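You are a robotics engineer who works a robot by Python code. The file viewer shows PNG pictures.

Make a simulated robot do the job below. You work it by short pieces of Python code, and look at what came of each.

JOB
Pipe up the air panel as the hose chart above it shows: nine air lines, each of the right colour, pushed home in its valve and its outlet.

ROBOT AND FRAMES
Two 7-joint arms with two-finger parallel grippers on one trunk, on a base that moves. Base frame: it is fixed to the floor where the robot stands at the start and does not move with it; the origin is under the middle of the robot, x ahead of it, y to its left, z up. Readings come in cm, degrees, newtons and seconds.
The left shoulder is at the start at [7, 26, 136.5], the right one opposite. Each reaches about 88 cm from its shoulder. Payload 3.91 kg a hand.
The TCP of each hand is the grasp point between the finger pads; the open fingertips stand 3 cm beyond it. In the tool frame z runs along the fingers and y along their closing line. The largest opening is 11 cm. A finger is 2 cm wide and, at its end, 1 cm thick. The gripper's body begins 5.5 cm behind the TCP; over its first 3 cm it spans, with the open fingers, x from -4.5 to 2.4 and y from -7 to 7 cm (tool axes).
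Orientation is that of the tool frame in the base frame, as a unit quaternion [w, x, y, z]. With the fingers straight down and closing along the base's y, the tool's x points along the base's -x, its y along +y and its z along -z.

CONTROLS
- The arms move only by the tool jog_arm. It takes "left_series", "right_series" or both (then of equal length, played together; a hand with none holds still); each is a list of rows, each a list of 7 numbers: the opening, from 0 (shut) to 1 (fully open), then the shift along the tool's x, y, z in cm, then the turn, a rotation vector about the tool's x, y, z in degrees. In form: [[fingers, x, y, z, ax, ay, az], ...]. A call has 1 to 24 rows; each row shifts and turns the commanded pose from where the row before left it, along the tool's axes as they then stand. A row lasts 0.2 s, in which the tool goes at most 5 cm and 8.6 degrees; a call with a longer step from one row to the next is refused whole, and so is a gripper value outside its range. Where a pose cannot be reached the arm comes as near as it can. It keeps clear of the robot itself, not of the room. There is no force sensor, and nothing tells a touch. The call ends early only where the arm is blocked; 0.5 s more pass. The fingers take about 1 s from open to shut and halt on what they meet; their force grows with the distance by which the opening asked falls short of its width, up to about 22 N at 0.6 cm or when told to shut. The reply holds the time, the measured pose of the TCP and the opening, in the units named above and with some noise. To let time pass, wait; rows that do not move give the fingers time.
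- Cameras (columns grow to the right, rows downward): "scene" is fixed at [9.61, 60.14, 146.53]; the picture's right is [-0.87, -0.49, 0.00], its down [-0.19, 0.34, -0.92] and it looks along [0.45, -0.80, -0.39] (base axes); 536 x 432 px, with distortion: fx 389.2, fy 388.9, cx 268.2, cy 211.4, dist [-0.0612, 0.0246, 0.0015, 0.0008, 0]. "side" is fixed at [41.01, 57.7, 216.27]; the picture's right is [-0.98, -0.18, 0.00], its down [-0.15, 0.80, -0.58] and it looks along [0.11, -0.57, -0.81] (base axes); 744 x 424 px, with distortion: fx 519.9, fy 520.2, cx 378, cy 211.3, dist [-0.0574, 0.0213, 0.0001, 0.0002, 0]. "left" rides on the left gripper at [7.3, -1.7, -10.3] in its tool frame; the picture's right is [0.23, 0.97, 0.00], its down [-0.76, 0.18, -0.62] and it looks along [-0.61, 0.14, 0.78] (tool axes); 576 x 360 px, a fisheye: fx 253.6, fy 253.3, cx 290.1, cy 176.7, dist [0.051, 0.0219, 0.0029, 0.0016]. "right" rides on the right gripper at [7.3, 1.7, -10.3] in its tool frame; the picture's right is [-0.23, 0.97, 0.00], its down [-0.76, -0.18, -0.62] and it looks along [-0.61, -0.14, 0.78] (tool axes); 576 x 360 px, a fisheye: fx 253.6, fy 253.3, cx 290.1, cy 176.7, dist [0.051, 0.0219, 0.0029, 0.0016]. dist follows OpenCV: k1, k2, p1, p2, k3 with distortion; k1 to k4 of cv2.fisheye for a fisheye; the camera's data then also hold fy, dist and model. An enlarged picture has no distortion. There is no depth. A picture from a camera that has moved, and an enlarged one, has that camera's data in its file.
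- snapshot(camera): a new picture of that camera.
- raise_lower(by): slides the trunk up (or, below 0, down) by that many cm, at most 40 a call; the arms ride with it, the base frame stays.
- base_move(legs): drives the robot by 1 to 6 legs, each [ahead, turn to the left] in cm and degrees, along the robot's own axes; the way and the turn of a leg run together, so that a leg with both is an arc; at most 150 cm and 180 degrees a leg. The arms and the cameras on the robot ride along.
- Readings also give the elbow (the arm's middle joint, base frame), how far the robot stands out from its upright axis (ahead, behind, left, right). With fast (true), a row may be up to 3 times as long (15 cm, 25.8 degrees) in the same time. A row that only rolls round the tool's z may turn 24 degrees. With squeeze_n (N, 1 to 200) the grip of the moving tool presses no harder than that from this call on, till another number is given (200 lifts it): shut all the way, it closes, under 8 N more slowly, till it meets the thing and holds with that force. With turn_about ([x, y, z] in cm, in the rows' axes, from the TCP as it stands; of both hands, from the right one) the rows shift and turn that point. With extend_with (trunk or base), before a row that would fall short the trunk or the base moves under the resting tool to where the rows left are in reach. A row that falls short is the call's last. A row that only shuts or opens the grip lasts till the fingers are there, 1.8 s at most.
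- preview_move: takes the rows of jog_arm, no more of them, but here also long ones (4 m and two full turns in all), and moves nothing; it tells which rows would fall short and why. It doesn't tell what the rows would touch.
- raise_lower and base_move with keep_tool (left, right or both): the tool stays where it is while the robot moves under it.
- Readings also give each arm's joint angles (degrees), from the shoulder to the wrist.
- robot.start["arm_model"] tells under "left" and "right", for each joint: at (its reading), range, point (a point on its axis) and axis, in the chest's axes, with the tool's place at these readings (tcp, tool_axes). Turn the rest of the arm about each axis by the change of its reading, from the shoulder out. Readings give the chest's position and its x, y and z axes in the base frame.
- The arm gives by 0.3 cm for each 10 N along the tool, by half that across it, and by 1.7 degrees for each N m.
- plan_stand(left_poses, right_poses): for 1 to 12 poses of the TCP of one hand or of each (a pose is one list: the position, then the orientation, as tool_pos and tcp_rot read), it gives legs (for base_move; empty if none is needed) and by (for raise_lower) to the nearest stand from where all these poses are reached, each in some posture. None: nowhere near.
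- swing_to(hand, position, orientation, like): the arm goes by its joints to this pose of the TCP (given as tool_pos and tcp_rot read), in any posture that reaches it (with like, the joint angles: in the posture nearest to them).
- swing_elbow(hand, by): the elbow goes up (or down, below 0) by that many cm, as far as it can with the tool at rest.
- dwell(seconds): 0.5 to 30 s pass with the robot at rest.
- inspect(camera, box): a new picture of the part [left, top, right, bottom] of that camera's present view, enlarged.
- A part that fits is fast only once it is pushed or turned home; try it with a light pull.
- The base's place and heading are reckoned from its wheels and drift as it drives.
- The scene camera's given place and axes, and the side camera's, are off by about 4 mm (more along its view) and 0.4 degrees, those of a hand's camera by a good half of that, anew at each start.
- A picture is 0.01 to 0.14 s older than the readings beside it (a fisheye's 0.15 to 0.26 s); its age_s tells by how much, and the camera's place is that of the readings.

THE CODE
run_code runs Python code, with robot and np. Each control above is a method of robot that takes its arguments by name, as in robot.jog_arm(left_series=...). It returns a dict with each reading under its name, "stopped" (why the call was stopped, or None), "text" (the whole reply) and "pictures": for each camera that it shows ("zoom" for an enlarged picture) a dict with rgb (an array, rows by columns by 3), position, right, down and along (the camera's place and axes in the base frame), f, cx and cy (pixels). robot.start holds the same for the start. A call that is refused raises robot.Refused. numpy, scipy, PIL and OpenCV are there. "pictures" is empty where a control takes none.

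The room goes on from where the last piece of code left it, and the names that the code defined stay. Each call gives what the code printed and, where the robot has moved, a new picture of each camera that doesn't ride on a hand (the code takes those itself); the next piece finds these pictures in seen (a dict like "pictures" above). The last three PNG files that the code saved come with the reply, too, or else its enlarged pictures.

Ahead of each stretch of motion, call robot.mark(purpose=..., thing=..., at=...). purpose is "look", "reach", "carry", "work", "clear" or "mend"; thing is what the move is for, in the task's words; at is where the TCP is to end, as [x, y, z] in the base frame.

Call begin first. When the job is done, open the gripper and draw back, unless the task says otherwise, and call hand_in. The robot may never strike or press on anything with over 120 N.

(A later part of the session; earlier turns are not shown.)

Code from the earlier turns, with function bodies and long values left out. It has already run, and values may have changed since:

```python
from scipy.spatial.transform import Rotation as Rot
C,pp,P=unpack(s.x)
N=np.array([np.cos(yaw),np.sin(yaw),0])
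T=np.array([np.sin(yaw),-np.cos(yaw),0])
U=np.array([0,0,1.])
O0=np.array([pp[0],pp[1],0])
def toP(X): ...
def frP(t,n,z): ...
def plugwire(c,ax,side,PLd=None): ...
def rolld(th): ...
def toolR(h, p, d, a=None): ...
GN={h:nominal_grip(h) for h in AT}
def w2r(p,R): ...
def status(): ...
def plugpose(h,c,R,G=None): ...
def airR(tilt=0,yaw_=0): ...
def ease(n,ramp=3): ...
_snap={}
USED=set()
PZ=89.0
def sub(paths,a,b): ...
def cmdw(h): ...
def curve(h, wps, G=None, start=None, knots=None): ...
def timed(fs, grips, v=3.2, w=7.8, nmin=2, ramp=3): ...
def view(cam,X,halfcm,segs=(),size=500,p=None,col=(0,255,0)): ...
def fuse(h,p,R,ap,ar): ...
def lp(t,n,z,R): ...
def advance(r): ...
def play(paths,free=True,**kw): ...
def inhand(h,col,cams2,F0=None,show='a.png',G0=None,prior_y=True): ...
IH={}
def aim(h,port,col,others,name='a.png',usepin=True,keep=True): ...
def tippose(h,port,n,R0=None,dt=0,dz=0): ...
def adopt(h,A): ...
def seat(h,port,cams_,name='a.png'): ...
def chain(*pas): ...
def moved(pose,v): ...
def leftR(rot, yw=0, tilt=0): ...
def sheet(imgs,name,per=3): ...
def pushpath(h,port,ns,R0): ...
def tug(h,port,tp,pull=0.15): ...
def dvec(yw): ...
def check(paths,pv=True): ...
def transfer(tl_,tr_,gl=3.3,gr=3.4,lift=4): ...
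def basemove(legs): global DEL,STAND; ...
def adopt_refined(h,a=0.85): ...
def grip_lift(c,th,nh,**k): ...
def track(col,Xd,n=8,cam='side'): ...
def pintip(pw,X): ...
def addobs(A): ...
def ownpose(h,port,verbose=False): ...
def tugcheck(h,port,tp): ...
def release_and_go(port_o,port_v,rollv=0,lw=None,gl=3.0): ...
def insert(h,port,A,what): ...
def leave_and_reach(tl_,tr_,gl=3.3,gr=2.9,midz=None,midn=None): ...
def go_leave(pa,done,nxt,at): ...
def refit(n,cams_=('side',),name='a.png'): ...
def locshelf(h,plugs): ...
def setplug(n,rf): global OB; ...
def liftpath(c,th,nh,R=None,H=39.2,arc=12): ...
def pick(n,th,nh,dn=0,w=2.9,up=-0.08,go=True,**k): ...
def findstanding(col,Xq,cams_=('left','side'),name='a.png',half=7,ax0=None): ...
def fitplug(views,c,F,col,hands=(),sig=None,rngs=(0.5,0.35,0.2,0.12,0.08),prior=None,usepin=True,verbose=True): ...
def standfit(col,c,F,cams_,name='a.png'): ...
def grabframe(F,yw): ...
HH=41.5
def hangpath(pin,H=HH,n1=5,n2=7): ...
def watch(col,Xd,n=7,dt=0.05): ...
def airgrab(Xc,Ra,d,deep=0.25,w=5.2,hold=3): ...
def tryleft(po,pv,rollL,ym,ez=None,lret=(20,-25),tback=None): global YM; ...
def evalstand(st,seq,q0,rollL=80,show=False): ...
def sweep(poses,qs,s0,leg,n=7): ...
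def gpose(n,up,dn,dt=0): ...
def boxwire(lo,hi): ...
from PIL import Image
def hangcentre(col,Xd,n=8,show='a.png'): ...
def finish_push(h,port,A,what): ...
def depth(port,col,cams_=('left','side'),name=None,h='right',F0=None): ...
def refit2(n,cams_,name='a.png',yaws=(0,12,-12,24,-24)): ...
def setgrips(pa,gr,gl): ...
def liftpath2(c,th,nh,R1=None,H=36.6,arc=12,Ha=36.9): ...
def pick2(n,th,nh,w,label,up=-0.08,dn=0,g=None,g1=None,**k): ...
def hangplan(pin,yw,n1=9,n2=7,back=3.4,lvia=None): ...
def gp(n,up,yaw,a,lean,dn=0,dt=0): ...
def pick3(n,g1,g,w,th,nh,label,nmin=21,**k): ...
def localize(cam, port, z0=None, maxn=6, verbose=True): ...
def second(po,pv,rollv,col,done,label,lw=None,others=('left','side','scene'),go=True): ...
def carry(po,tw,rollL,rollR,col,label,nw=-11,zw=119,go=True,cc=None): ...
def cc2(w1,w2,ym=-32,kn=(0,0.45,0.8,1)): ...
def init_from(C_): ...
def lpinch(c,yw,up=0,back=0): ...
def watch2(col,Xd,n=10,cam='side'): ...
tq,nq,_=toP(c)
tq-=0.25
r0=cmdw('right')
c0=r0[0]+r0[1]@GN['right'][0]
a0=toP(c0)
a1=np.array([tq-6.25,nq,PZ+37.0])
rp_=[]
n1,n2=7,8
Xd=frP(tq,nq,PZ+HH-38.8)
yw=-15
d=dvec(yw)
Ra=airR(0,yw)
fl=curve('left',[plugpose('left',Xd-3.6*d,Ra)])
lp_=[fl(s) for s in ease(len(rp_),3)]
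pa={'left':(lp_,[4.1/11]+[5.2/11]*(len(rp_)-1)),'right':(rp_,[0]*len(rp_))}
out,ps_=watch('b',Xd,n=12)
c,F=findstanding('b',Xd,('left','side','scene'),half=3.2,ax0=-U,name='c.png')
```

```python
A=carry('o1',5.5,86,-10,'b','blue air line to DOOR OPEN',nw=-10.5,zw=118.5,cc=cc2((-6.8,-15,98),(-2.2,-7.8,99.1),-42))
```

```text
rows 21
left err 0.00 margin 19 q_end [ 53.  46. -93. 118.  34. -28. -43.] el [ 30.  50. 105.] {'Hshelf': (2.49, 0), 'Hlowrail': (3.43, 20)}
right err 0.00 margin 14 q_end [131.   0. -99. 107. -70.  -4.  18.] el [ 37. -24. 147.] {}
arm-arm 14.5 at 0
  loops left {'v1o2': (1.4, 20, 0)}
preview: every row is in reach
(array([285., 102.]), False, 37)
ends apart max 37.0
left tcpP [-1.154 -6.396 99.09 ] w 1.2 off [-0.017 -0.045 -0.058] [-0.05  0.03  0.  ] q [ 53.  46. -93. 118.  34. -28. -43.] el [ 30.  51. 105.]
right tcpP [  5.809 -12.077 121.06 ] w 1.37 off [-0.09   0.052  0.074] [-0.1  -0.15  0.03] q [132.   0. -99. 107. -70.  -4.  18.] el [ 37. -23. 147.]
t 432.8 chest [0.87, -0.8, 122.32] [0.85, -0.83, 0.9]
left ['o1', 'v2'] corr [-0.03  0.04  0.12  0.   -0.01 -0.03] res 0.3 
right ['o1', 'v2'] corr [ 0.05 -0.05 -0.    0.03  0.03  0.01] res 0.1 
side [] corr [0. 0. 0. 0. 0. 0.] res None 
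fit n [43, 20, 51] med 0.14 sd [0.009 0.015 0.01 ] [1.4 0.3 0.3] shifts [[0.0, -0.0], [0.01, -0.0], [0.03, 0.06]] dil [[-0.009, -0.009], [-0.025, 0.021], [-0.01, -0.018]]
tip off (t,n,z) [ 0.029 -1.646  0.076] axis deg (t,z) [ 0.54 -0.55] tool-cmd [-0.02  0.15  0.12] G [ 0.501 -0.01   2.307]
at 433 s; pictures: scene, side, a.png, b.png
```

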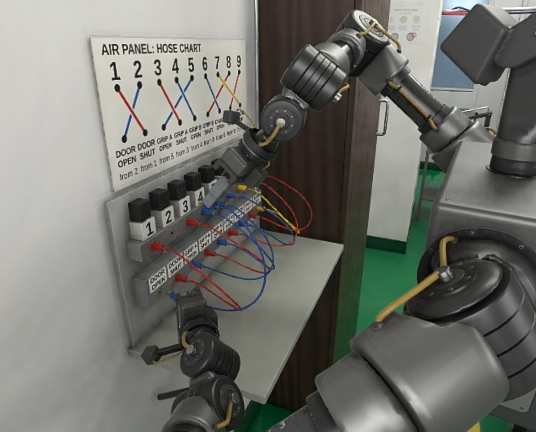

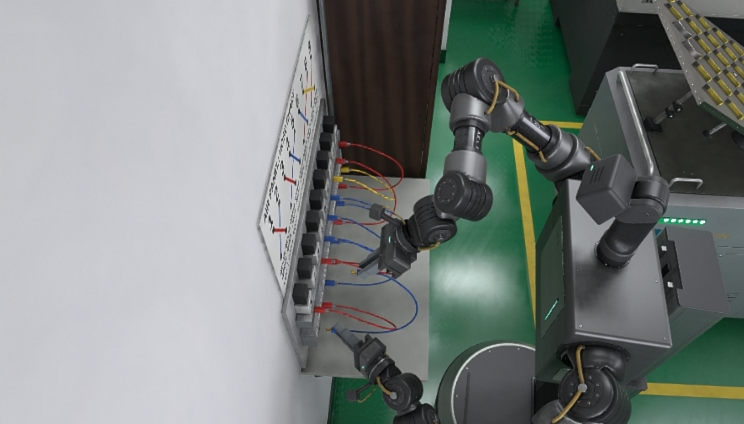

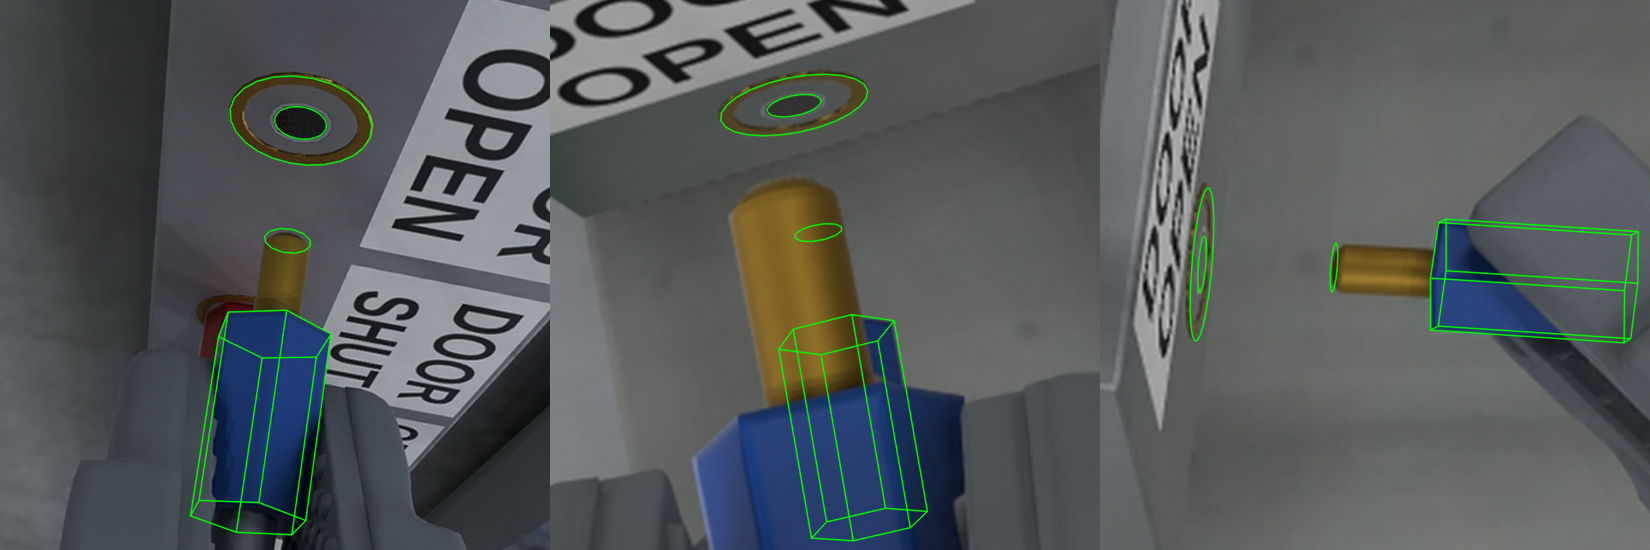

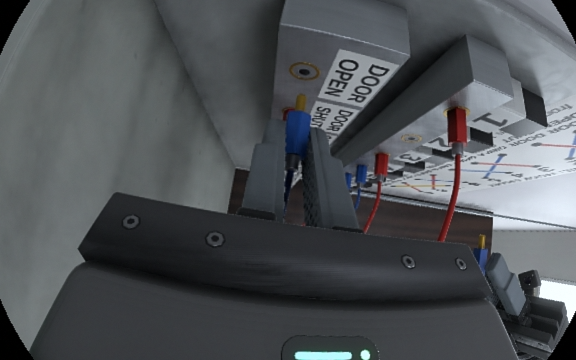

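```python
A=aim('left','o1','b',['side','scene'])
```

```text
left ['o1', 'v2'] corr [-0.03  0.04  0.12  0.   -0.01 -0.03] res 0.3 
side [] corr [0. 0. 0. 0. 0. 0.] res None 
scene ['o1'] corr [-0.01 -0.01 -0.    0.   -0.    0.  ] res 0.0 
fit n [44, 52, 39] med 0.1 sd [0.011 0.017 0.008] [1.1 0.3 0.2] shifts [[-0.0, -0.0], [0.03, 0.01], [-0.0, -0.01]] dil [[-0.008, -0.012], [-0.007, -0.017], [-0.013, -0.012]]
tip off (t,n,z) [-0.02  -1.666  0.076] axis deg (t,z) [ 0.15 -0.42] tool-cmd [-0.01  0.15  0.12] G [ 0.511 -0.018  2.27 ]
at 433 s; pictures: a.png
```

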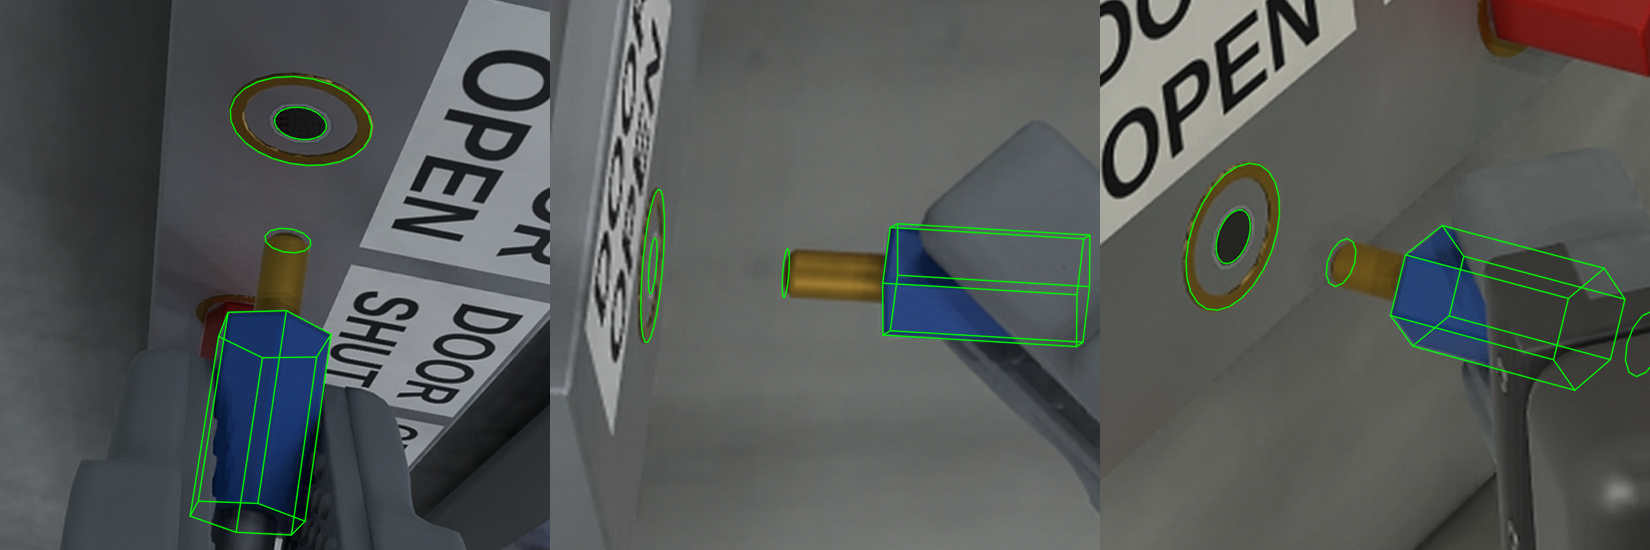

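```python
tp=insert('left','o1',A,'push the blue plug into DOOR OPEN')
```

```text
at mouth [ 0.048 -0.429 -0.016] ['o1', 'v2']
left ['v2'] corr [ 0.07  0.01 -0.03 -0.    0.02  0.  ] res 0.1 
tool-cmd [-0.15 -0.78  0.03] rot [ 0.05  0.2  -0.14] plug centre by hand [-0.   -1.14  0.01]
at 436 s; pictures: scene, side, a.png
```

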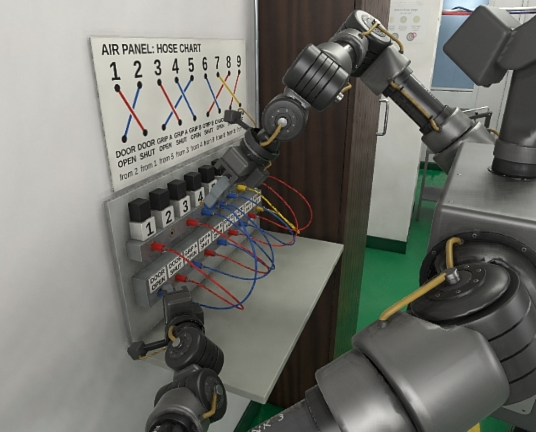

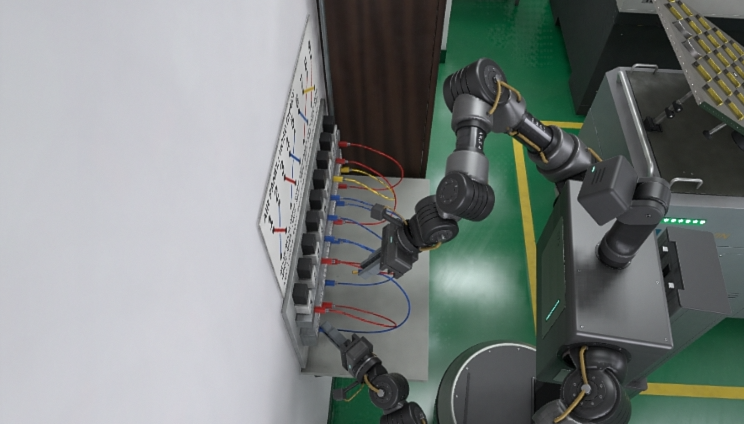

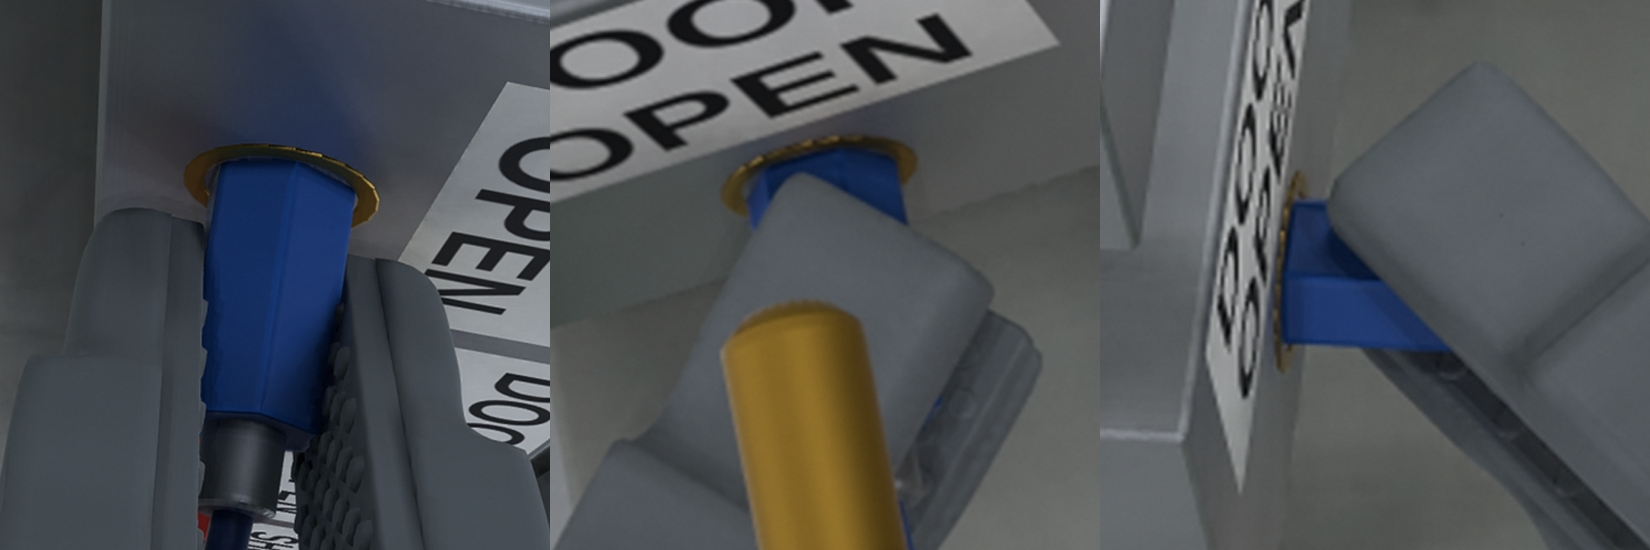

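```python
print(tugcheck('left','o1',tp)); _snap.clear(); tp2=seat('left','o1',['left','right','side'])
```

```text
pull 0.11 cm; plug at -1.14 -> -1.17
True
left ['v2'] corr [ 0.03 -0.01 -0.01  0.    0.01 -0.  ] res 0.0 
tool-cmd [0.04 0.11 0.02] rot [0.08 0.06 0.29] plug centre by hand [ 0.01 -1.17  0.02]
at 437 s; pictures: scene, side, a.png
```

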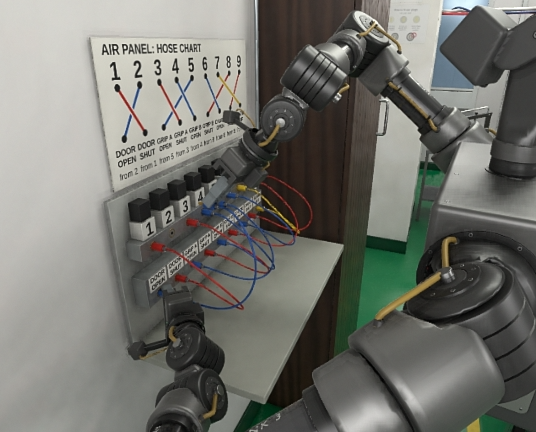

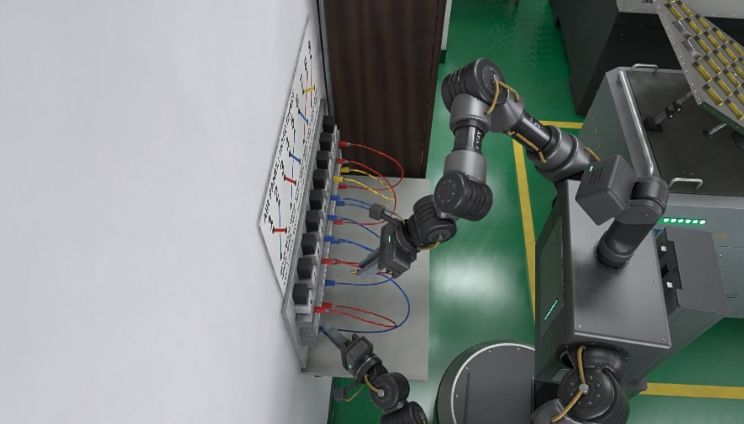

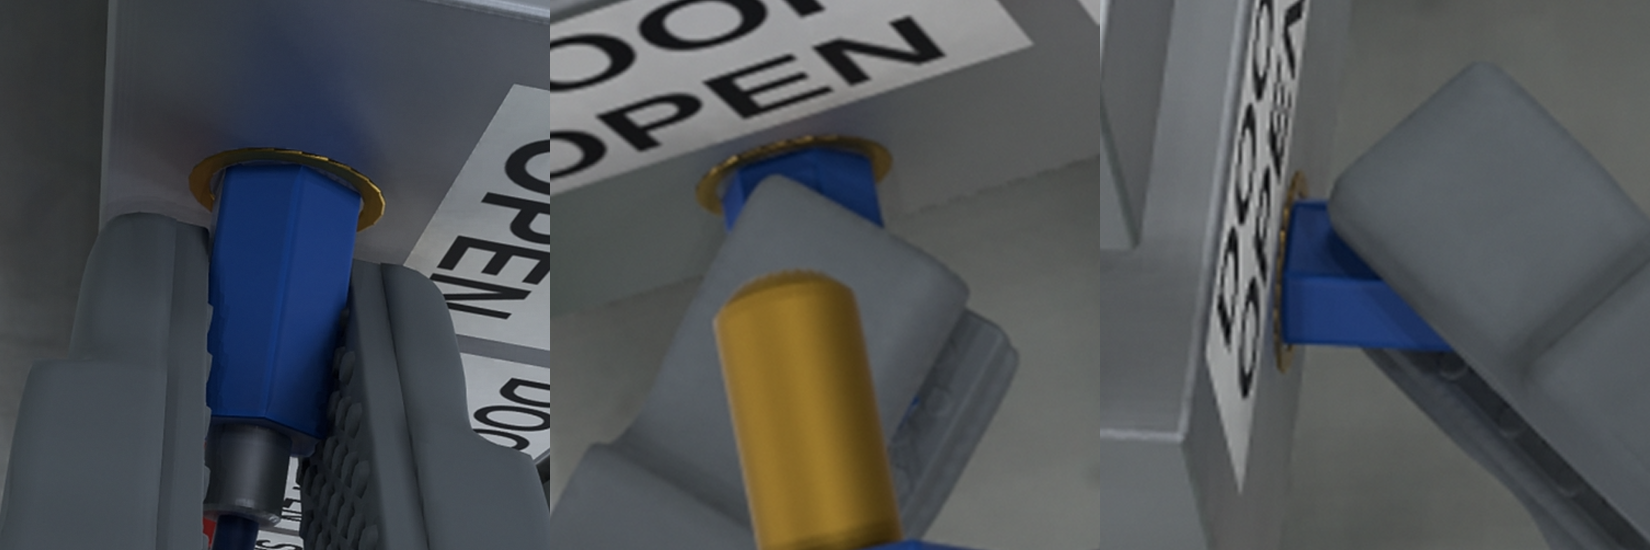

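```python
A=second('o1','v2',-8,'b','blue plug in DOOR OPEN','blue air line to valve 2',lw=lp(-13,-13,100,leftR(20,-25)))
```

```text
rows 15
left err 0.00 margin 22 q_end [ 69.  76. -98. 122.   1.  13. -10.] el [ 19.  61. 117.] {'Hshelf': (5.55, 0), 'Hlowrail': (0.41, 1), 'Hwall': (3.91, 1)}
right err 0.00 margin 14 q_end [ 121.   -2. -108.   99.  -64.  -12.    9.] el [ 41. -22. 141.] {'Huprail': (3.26, 14), 'Hvalves': (3.77, 14)}
arm-arm 15.1 at 0
  loops left {'v1o2': (2.9, 0, 0)}
preview: every row is in reach
(array([404.,  94.]), False, 37)
left tcpP [-14.95  -14.195 100.71 ] w 2.96 off [ 0.118 -0.083 -0.014] [-0.01 -0.11  0.2 ] q [ 68.  76. -98. 122.   2.  13. -10.] el [ 18.  61. 117.]
right tcpP [  6.437  -6.049 112.5  ] w 1.37 off [-0.089 -0.072 -0.028] [-0.03  0.04  0.12] q [ 121.   -2. -108.   99.  -64.  -12.    9.] el [ 41. -22. 141.]
t 441.6 chest [1.01, -0.67, 122.11] [0.85, -0.83, 0.9]
right ['v2'] corr [ 0.09 -0.    0.    0.    0.02  0.01] res 0.1 
left ['v2'] corr [ 0.09 -0.01 -0.05  0.01  0.05  0.01] res 0.1 
side [] corr [0. 0. 0. 0. 0. 0.] res None 
scene ['v2'] corr [-0.01 -0.01 -0.    0.   -0.    0.  ] res 0.0 
fit n [40, 72, 37, 29] med 0.14 sd [0.005 0.008 0.01 ] [1.6 0.1 0.2] shifts [[-0.0, -0.0], [-0.01, 0.01], [0.04, 0.02], [0.0, 0.0]] dil [[-0.01, -0.016], [-0.008, -0.011], [-0.011, -0.012], [-0.013, -0.014]]
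tip off (t,n,z) [-0.1   -1.751 -0.061] axis deg (t,z) [-0.63  0.46] tool-cmd [-0.06  0.08 -0.11] G [-0.301 -0.017  2.942]
at 442 s; pictures: scene, side, a.png, b.png
```

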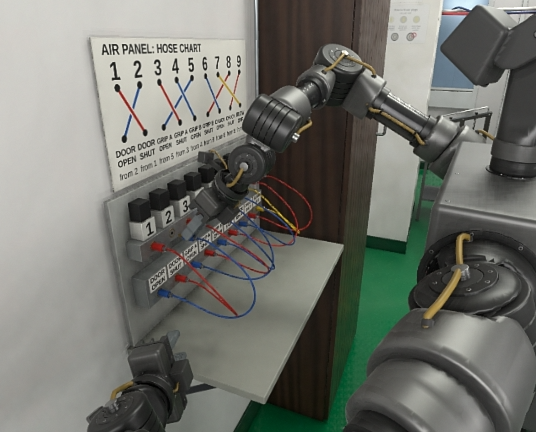

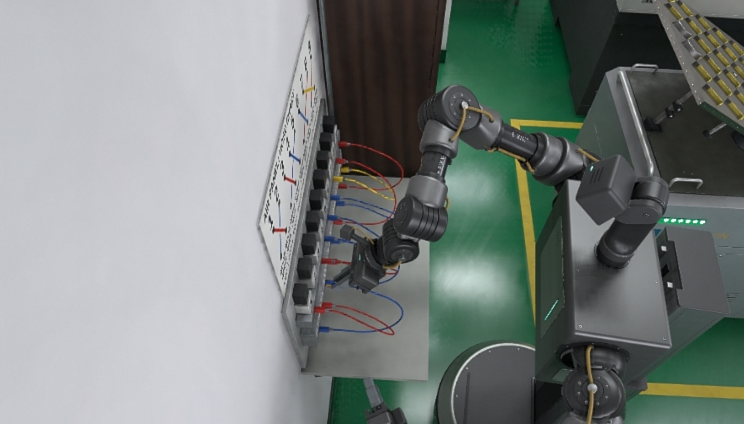

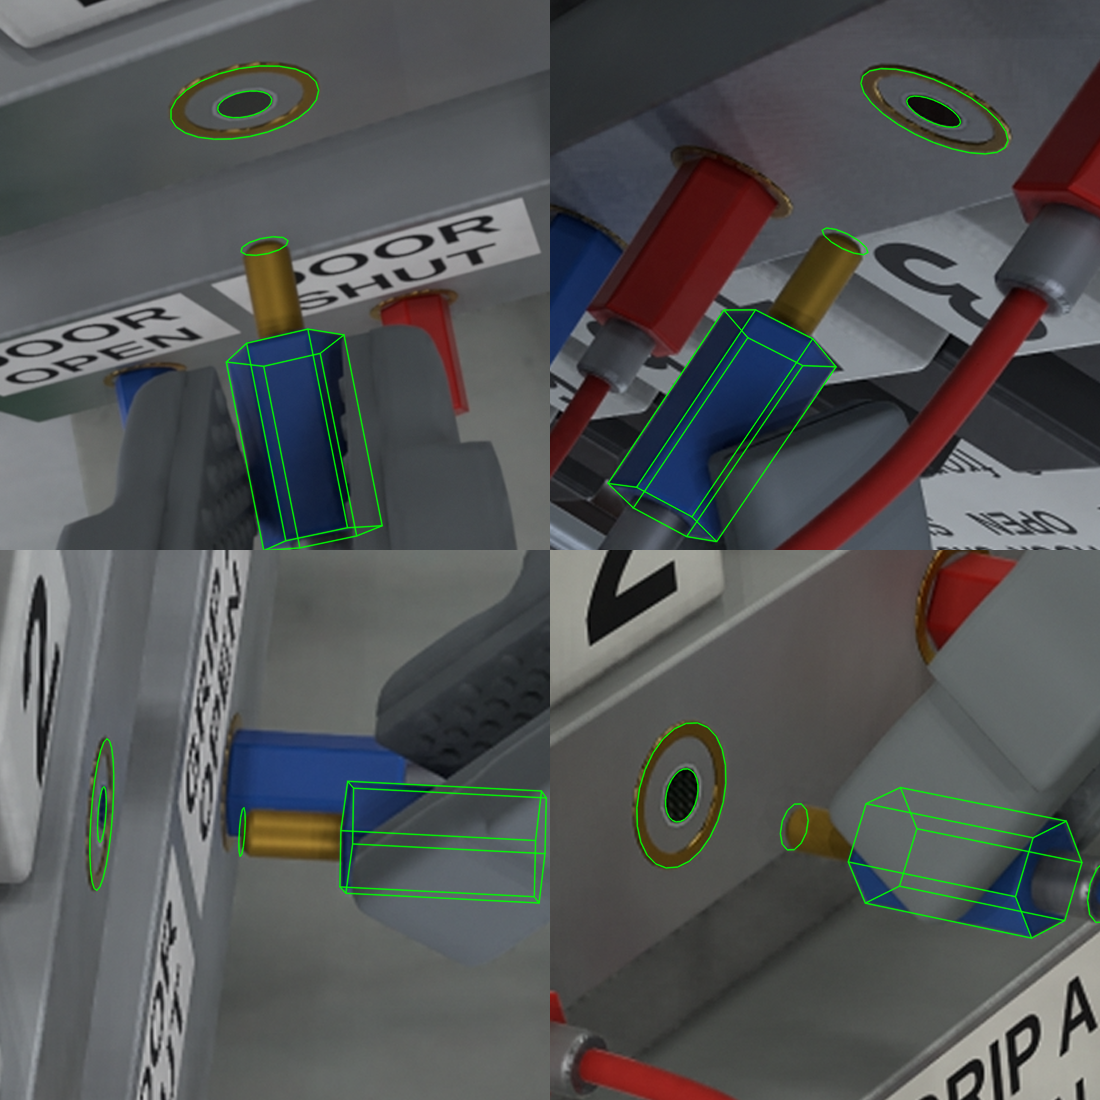

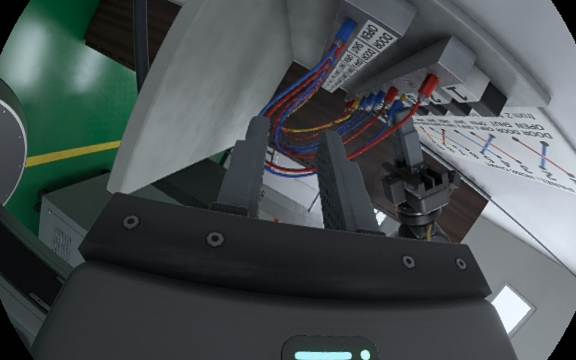

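```python
adopt('right',A); R0=cmdw('right')[1]
robot.mark(purpose='work',thing='push the blue plug into valve 2',at=[float(x) for x in w2r(*tippose('right','v2',1.3))[0]])
play(pushpath('right','v2',[-1.55,-1.0,-0.6,-0.45,-0.45],R0),free=False)
A=aim('right','v2','b',('left','side','scene'),name='b.png')
if np.hypot(A['e'][0],A['e'][2])<0.2:
    fuse('right',*w2r(*A['tp']),0.7,0.6); R0=cmdw('right')[1]
    play(pushpath('right','v2',[-0.25,0.05,0.35,0.7,1.1,1.5,1.85,2.15,2.15],R0),free=False); USED.add('v2')
    tp=seat('right','v2',['right','left','side'])
```

```text
right ['v2'] corr [ 0.07  0.03  0.01 -0.01  0.02  0.  ] res 0.0 
left ['v2'] corr [ 0.08 -0.03 -0.06  0.02  0.05  0.01] res 0.1 
side [] corr [0. 0. 0. 0. 0. 0.] res None 
scene ['v2'] corr [-0.01 -0.01 -0.    0.   -0.    0.  ] res 0.0 
fit n [41, 56, 32, 26] med 0.26 sd [0.006 0.01  0.012] [2.4 0.3 0.3] shifts [[0.0, 0.0], [-0.01, -0.0], [-0.02, 0.0], [-0.02, -0.02]] dil [[-0.011, -0.02], [0.006, -0.01], [-0.008, -0.015], [-0.016, -0.002]]
tip off (t,n,z) [-0.003 -0.569 -0.006] axis deg (t,z) [-0.47  0.49] tool-cmd [-0.   -0.12 -0.03] G [-0.293 -0.     2.935]
right [] corr [0. 0. 0. 0. 0. 0.] res None 
tool-cmd [-0.05 -0.75  0.24] rot [-0.06  1.14  0.3 ] plug centre by hand [-0.08 -1.15  0.07]
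at 445 s; pictures: scene, side, b.png, a.png
```

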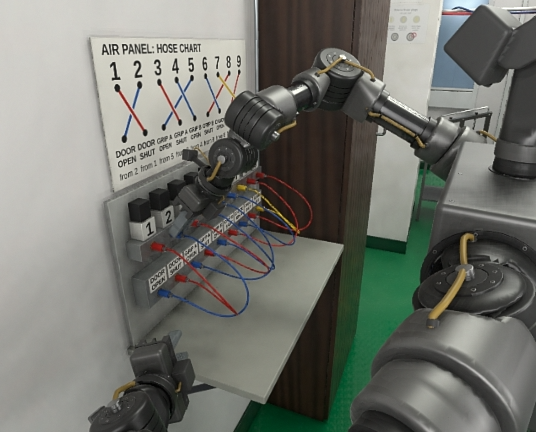

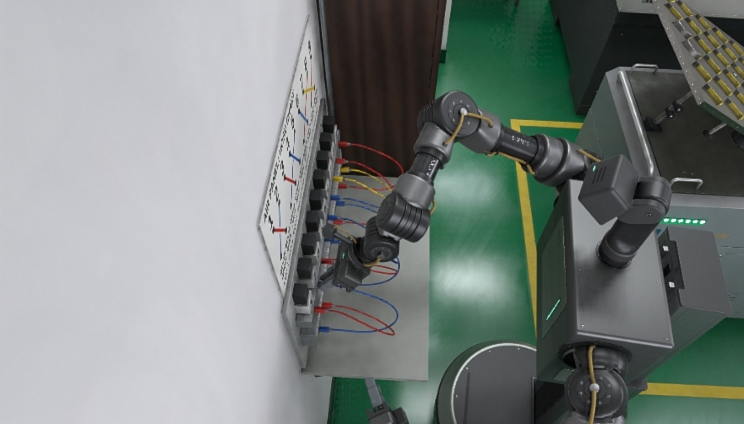

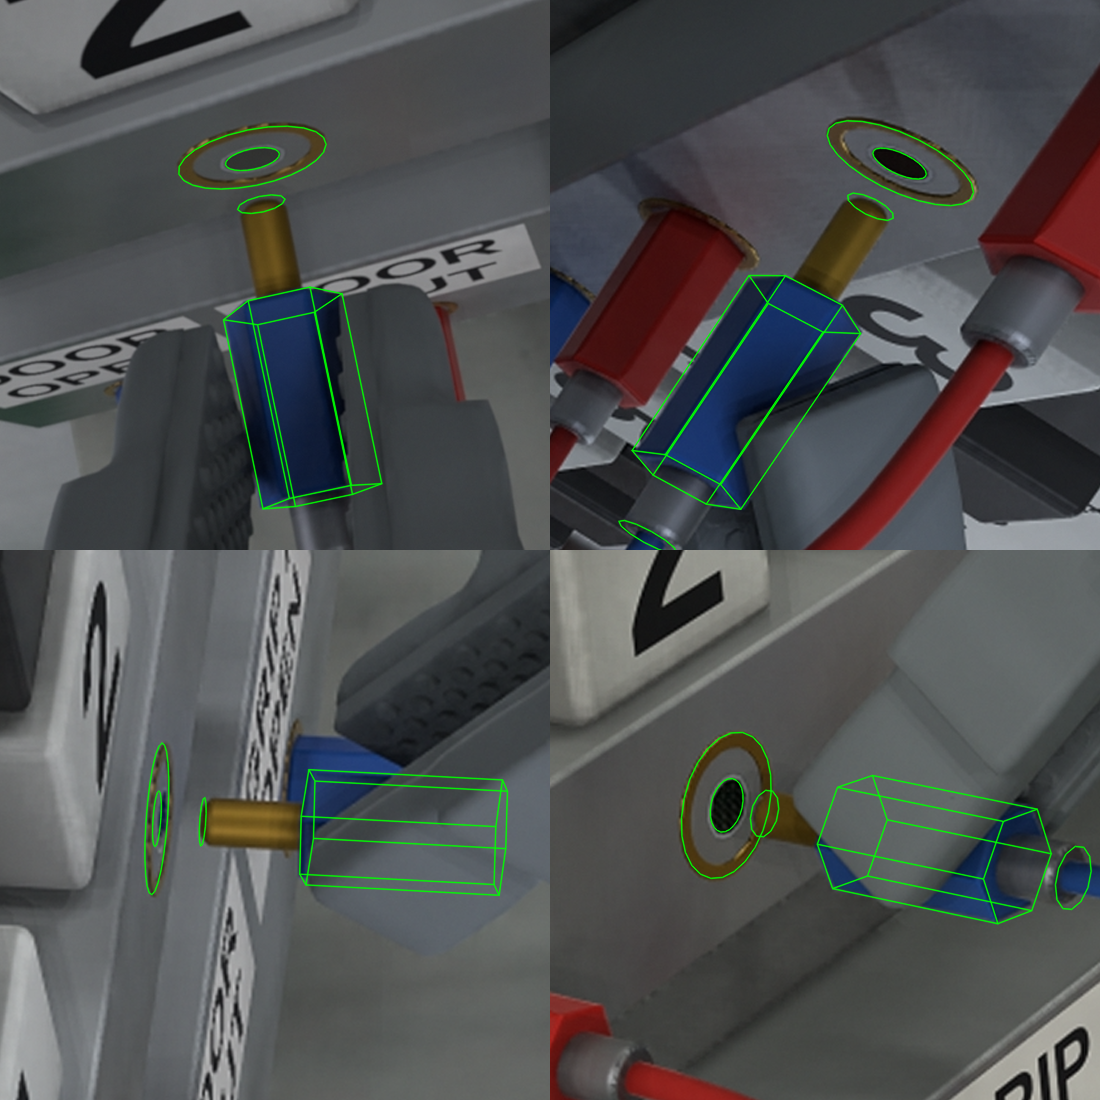

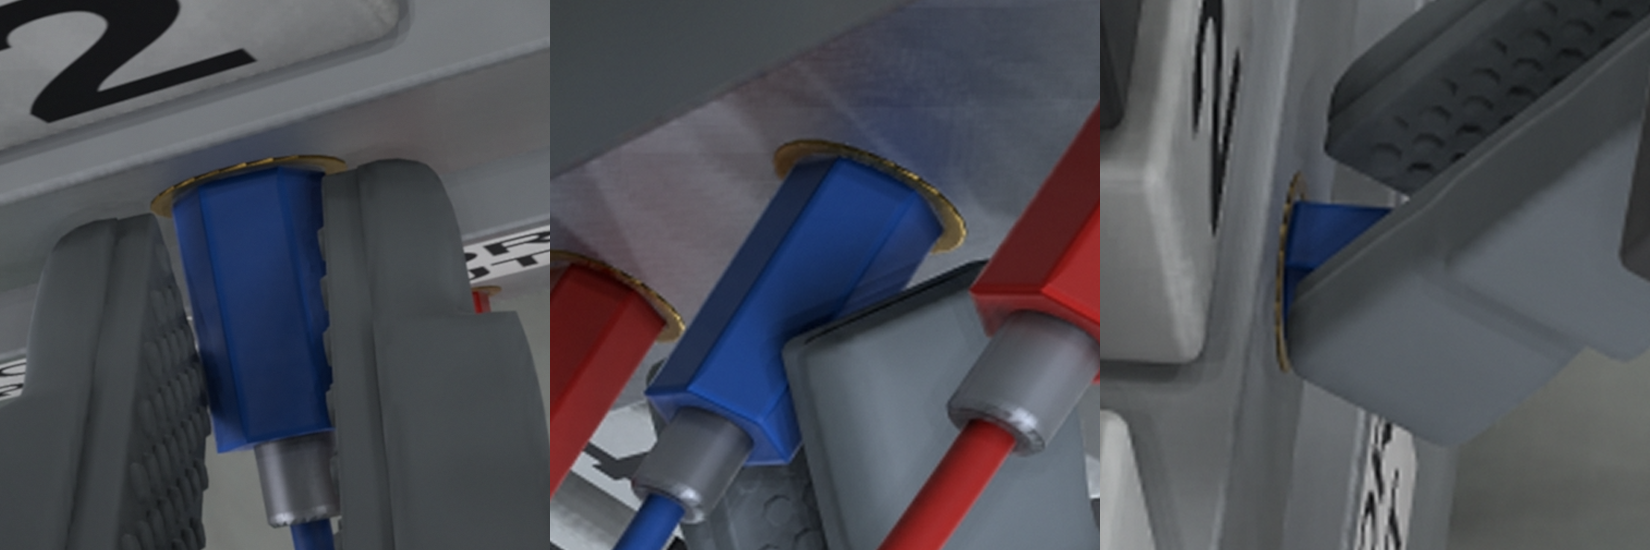

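```python
tp=(tp[0]+N*(-1.16-(tp[0]+tp[1]@IH['right'][0]-P['v2'])@N),tp[1])
play(tug('right','v2',tp),free=False); _snap.clear(); tp2=seat('right','v2',['right','left','side'])
```

```text
right [] corr [0. 0. 0. 0. 0. 0.] res None 
tool-cmd [-0.09  0.22  0.04] rot [0.15 0.3  0.11] plug centre by hand [-0.1  -1.05  0.06]
at 446 s; pictures: scene, side, a.png
```

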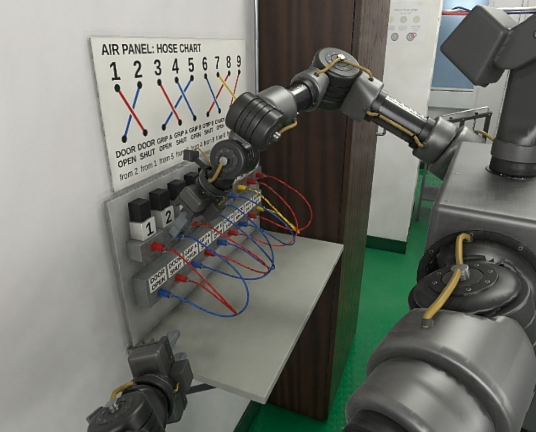

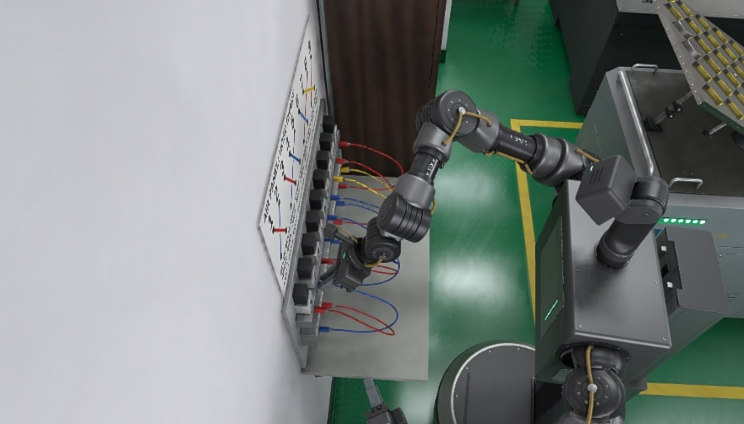

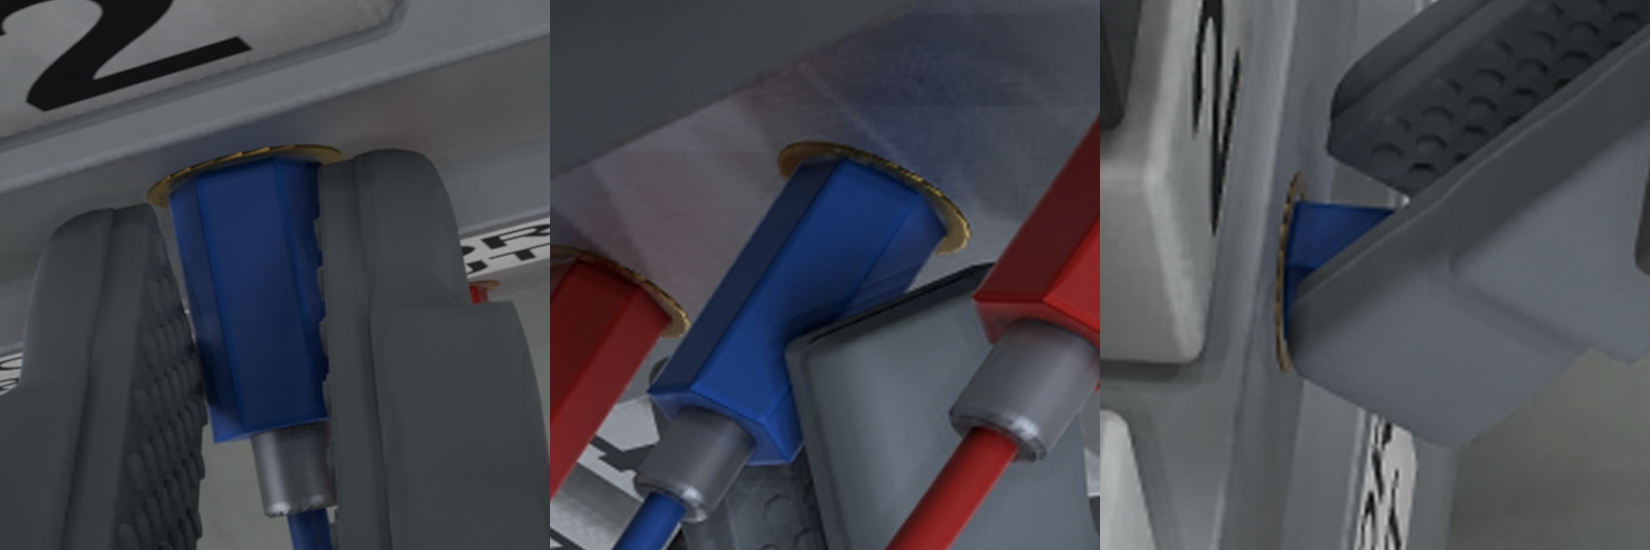

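```python
r0=cmdw('right'); r1=moved(r0,-3.0*rolld(-8)-1.5*N)
Rend=Rot.from_rotvec(U*np.radians(-25)).as_matrix()@toolR('right',N,rolld(-25),28)
rend=plugpose('right',frP(11,-22,121),Rend); lend=lp(-17,-19,103,leftR(25,-25))
mv=timed({'right':curve('right',[r1,rend]),'left':curve('left',[lend])},{'left':7/11,'right':7/11},v=3.2,nmin=9)
gr=[2.8/11]*3+[7/11]*(len(mv['right'][0])-3); mv['right']=(mv['right'][0],gr)
pa=chain({'right':([r0,r0],[2.0/11,2.8/11])},mv)
ok=check(pa); print([toP(p+R@GN['right'][0]).round(1).tolist() for p,R in pa['right'][0]])
```

```text
rows 14
left err 0.00 margin 12 q_end [ 72.  89. -96. 132.  -7.  16.  -6.] el [ 11.  63. 121.] {}
right err 0.00 margin 11 q_end [140.  10. -89. 131. -73.   7.  62.] el [ 32. -30. 151.] {'Hlowrail': (5.39, 1), 'Huprail': (0.15, 1), 'Hvalves': (0.82, 2), 'Hwall': (3.65, 1)}
arm-arm 18.1 at 2
  loops right {'v3o4': (3.5, 2, 2), 'v1o2': (3.6, 1, 3)}
preview: every row is in reach
[[6.1, -1.2, 110.1], [6.1, -1.2, 110.1], [6.2, -1.4, 110.6], [6.3, -2.0, 112.0], [6.7, -3.3, 113.6], [7.1, -4.9, 115.1], [7.5, -6.8, 116.5], [8.1, -8.9, 117.8], [8.6, -11.3, 119.0], [9.2, -13.9, 119.9], [9.9, -16.8, 120.6], [10.5, -19.5, 120.9], [10.8, -21.3, 121.0], [11.0, -22.0, 121.0]]
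at 446 s; pictures: scene, side
```

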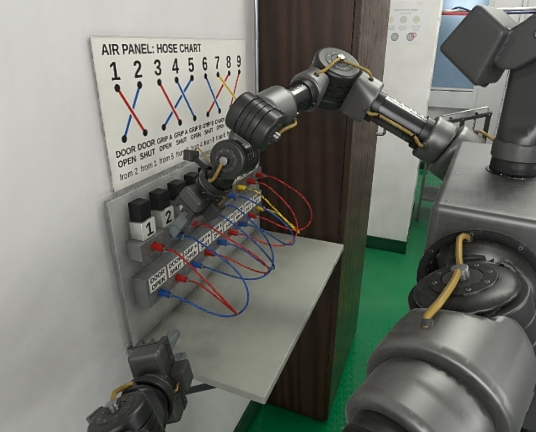

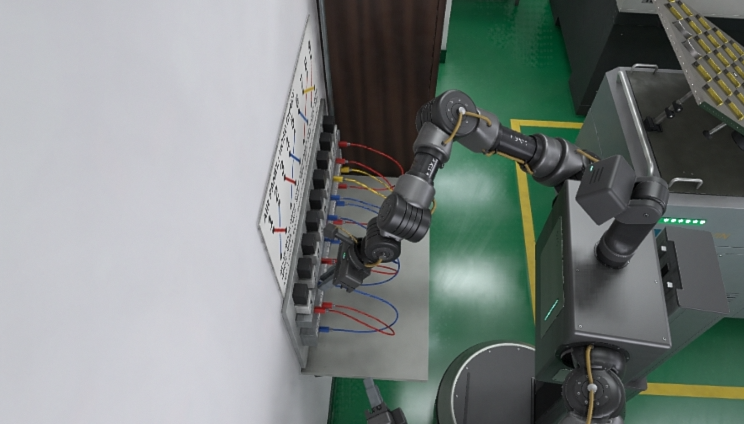

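```python
Rend=Rot.from_rotvec(U*np.radians(28)).as_matrix()@toolR('right',N,rolld(-12),36)
rend=plugpose('right',frP(11,-21,121),Rend)
mv=timed({'right':curve('right',[r1,rend])},{'right':7/11},v=3.2,nmin=9); n=len(mv['right'][0])
mv={'right':(mv['right'][0],[2.8/11]*3+[8/11]*(n-3)),'left':([cmdw('left')]*n,[8/11]*n)}
pa=chain({'right':([r0,r0],[2.0/11,2.8/11])},mv)
if check(pa):
    robot.mark(purpose='clear',thing='blue air line, valve 2 to DOOR OPEN',at=[float(x) for x in w2r(*rend)[0]])
    play(sub(pa,0,2),free=False); play(sub(pa,2,99)); advance(robot.dwell(seconds=1.0)); status()
    def row(pre,name):
        ims=[view('side',P[pre+str(i)]-1.5*N,2.4,plugwire(P[pre+str(i)]-1.18*N,N,T),size=400) for i in range(1,10)]
        Image.fromarray(np.vstack([np.hstack(ims[i*3:i*3+3]) for i in range(3)])).save(name)
    row('v','a.png'); row('o','b.png')
    z=robot.inspect(camera='scene',box=[85,25,335,330])['pictures']['zoom']; Image.fromarray(np.asarray(z['rgb']).astype(np.uint8)).resize((1072,int(1072*z['rgb'].shape[0]/z['rgb'].shape[1])),Image.LANCZOS).save('c.png')
```

```text
rows 13
left err 0.00 margin 22 q_end [ 68.  76. -98. 122.   1.  13. -10.] el [ 19.  61. 117.] {}
right err 0.00 margin 15 q_end [134.  24. -92. 129. -56.   6.  -3.] el [ 34. -39. 147.] {'Hlowrail': (5.39, 1), 'Huprail': (0.15, 1), 'Hvalves': (0.82, 2), 'Hwall': (3.65, 1)}
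arm-arm 17.7 at 2
  loops right {'v3o4': (3.5, 2, 2), 'v1o2': (3.6, 1, 3)}
preview: every row is in reach
left tcpP [-15.135 -14.141 100.71 ] w 7.96 off [-0.046 -0.018 -0.013] [0.04 0.06 0.15] q [ 68.  76. -98. 122.   1.  12. -10.] el [ 18.  61. 117.]
right tcpP [ 12.384 -22.014 123.66 ] w 8.02 off [0.082 0.018 0.118] [0.13 0.26 0.  ] q [134.  24. -92. 129. -56.   7.  -3.] el [ 34. -39. 147.]
t 450.6 chest [0.97, -0.77, 122.2] [0.85, -0.83, 0.9]
at 451 s; pictures: scene, side, a.png, b.png, c.png
```

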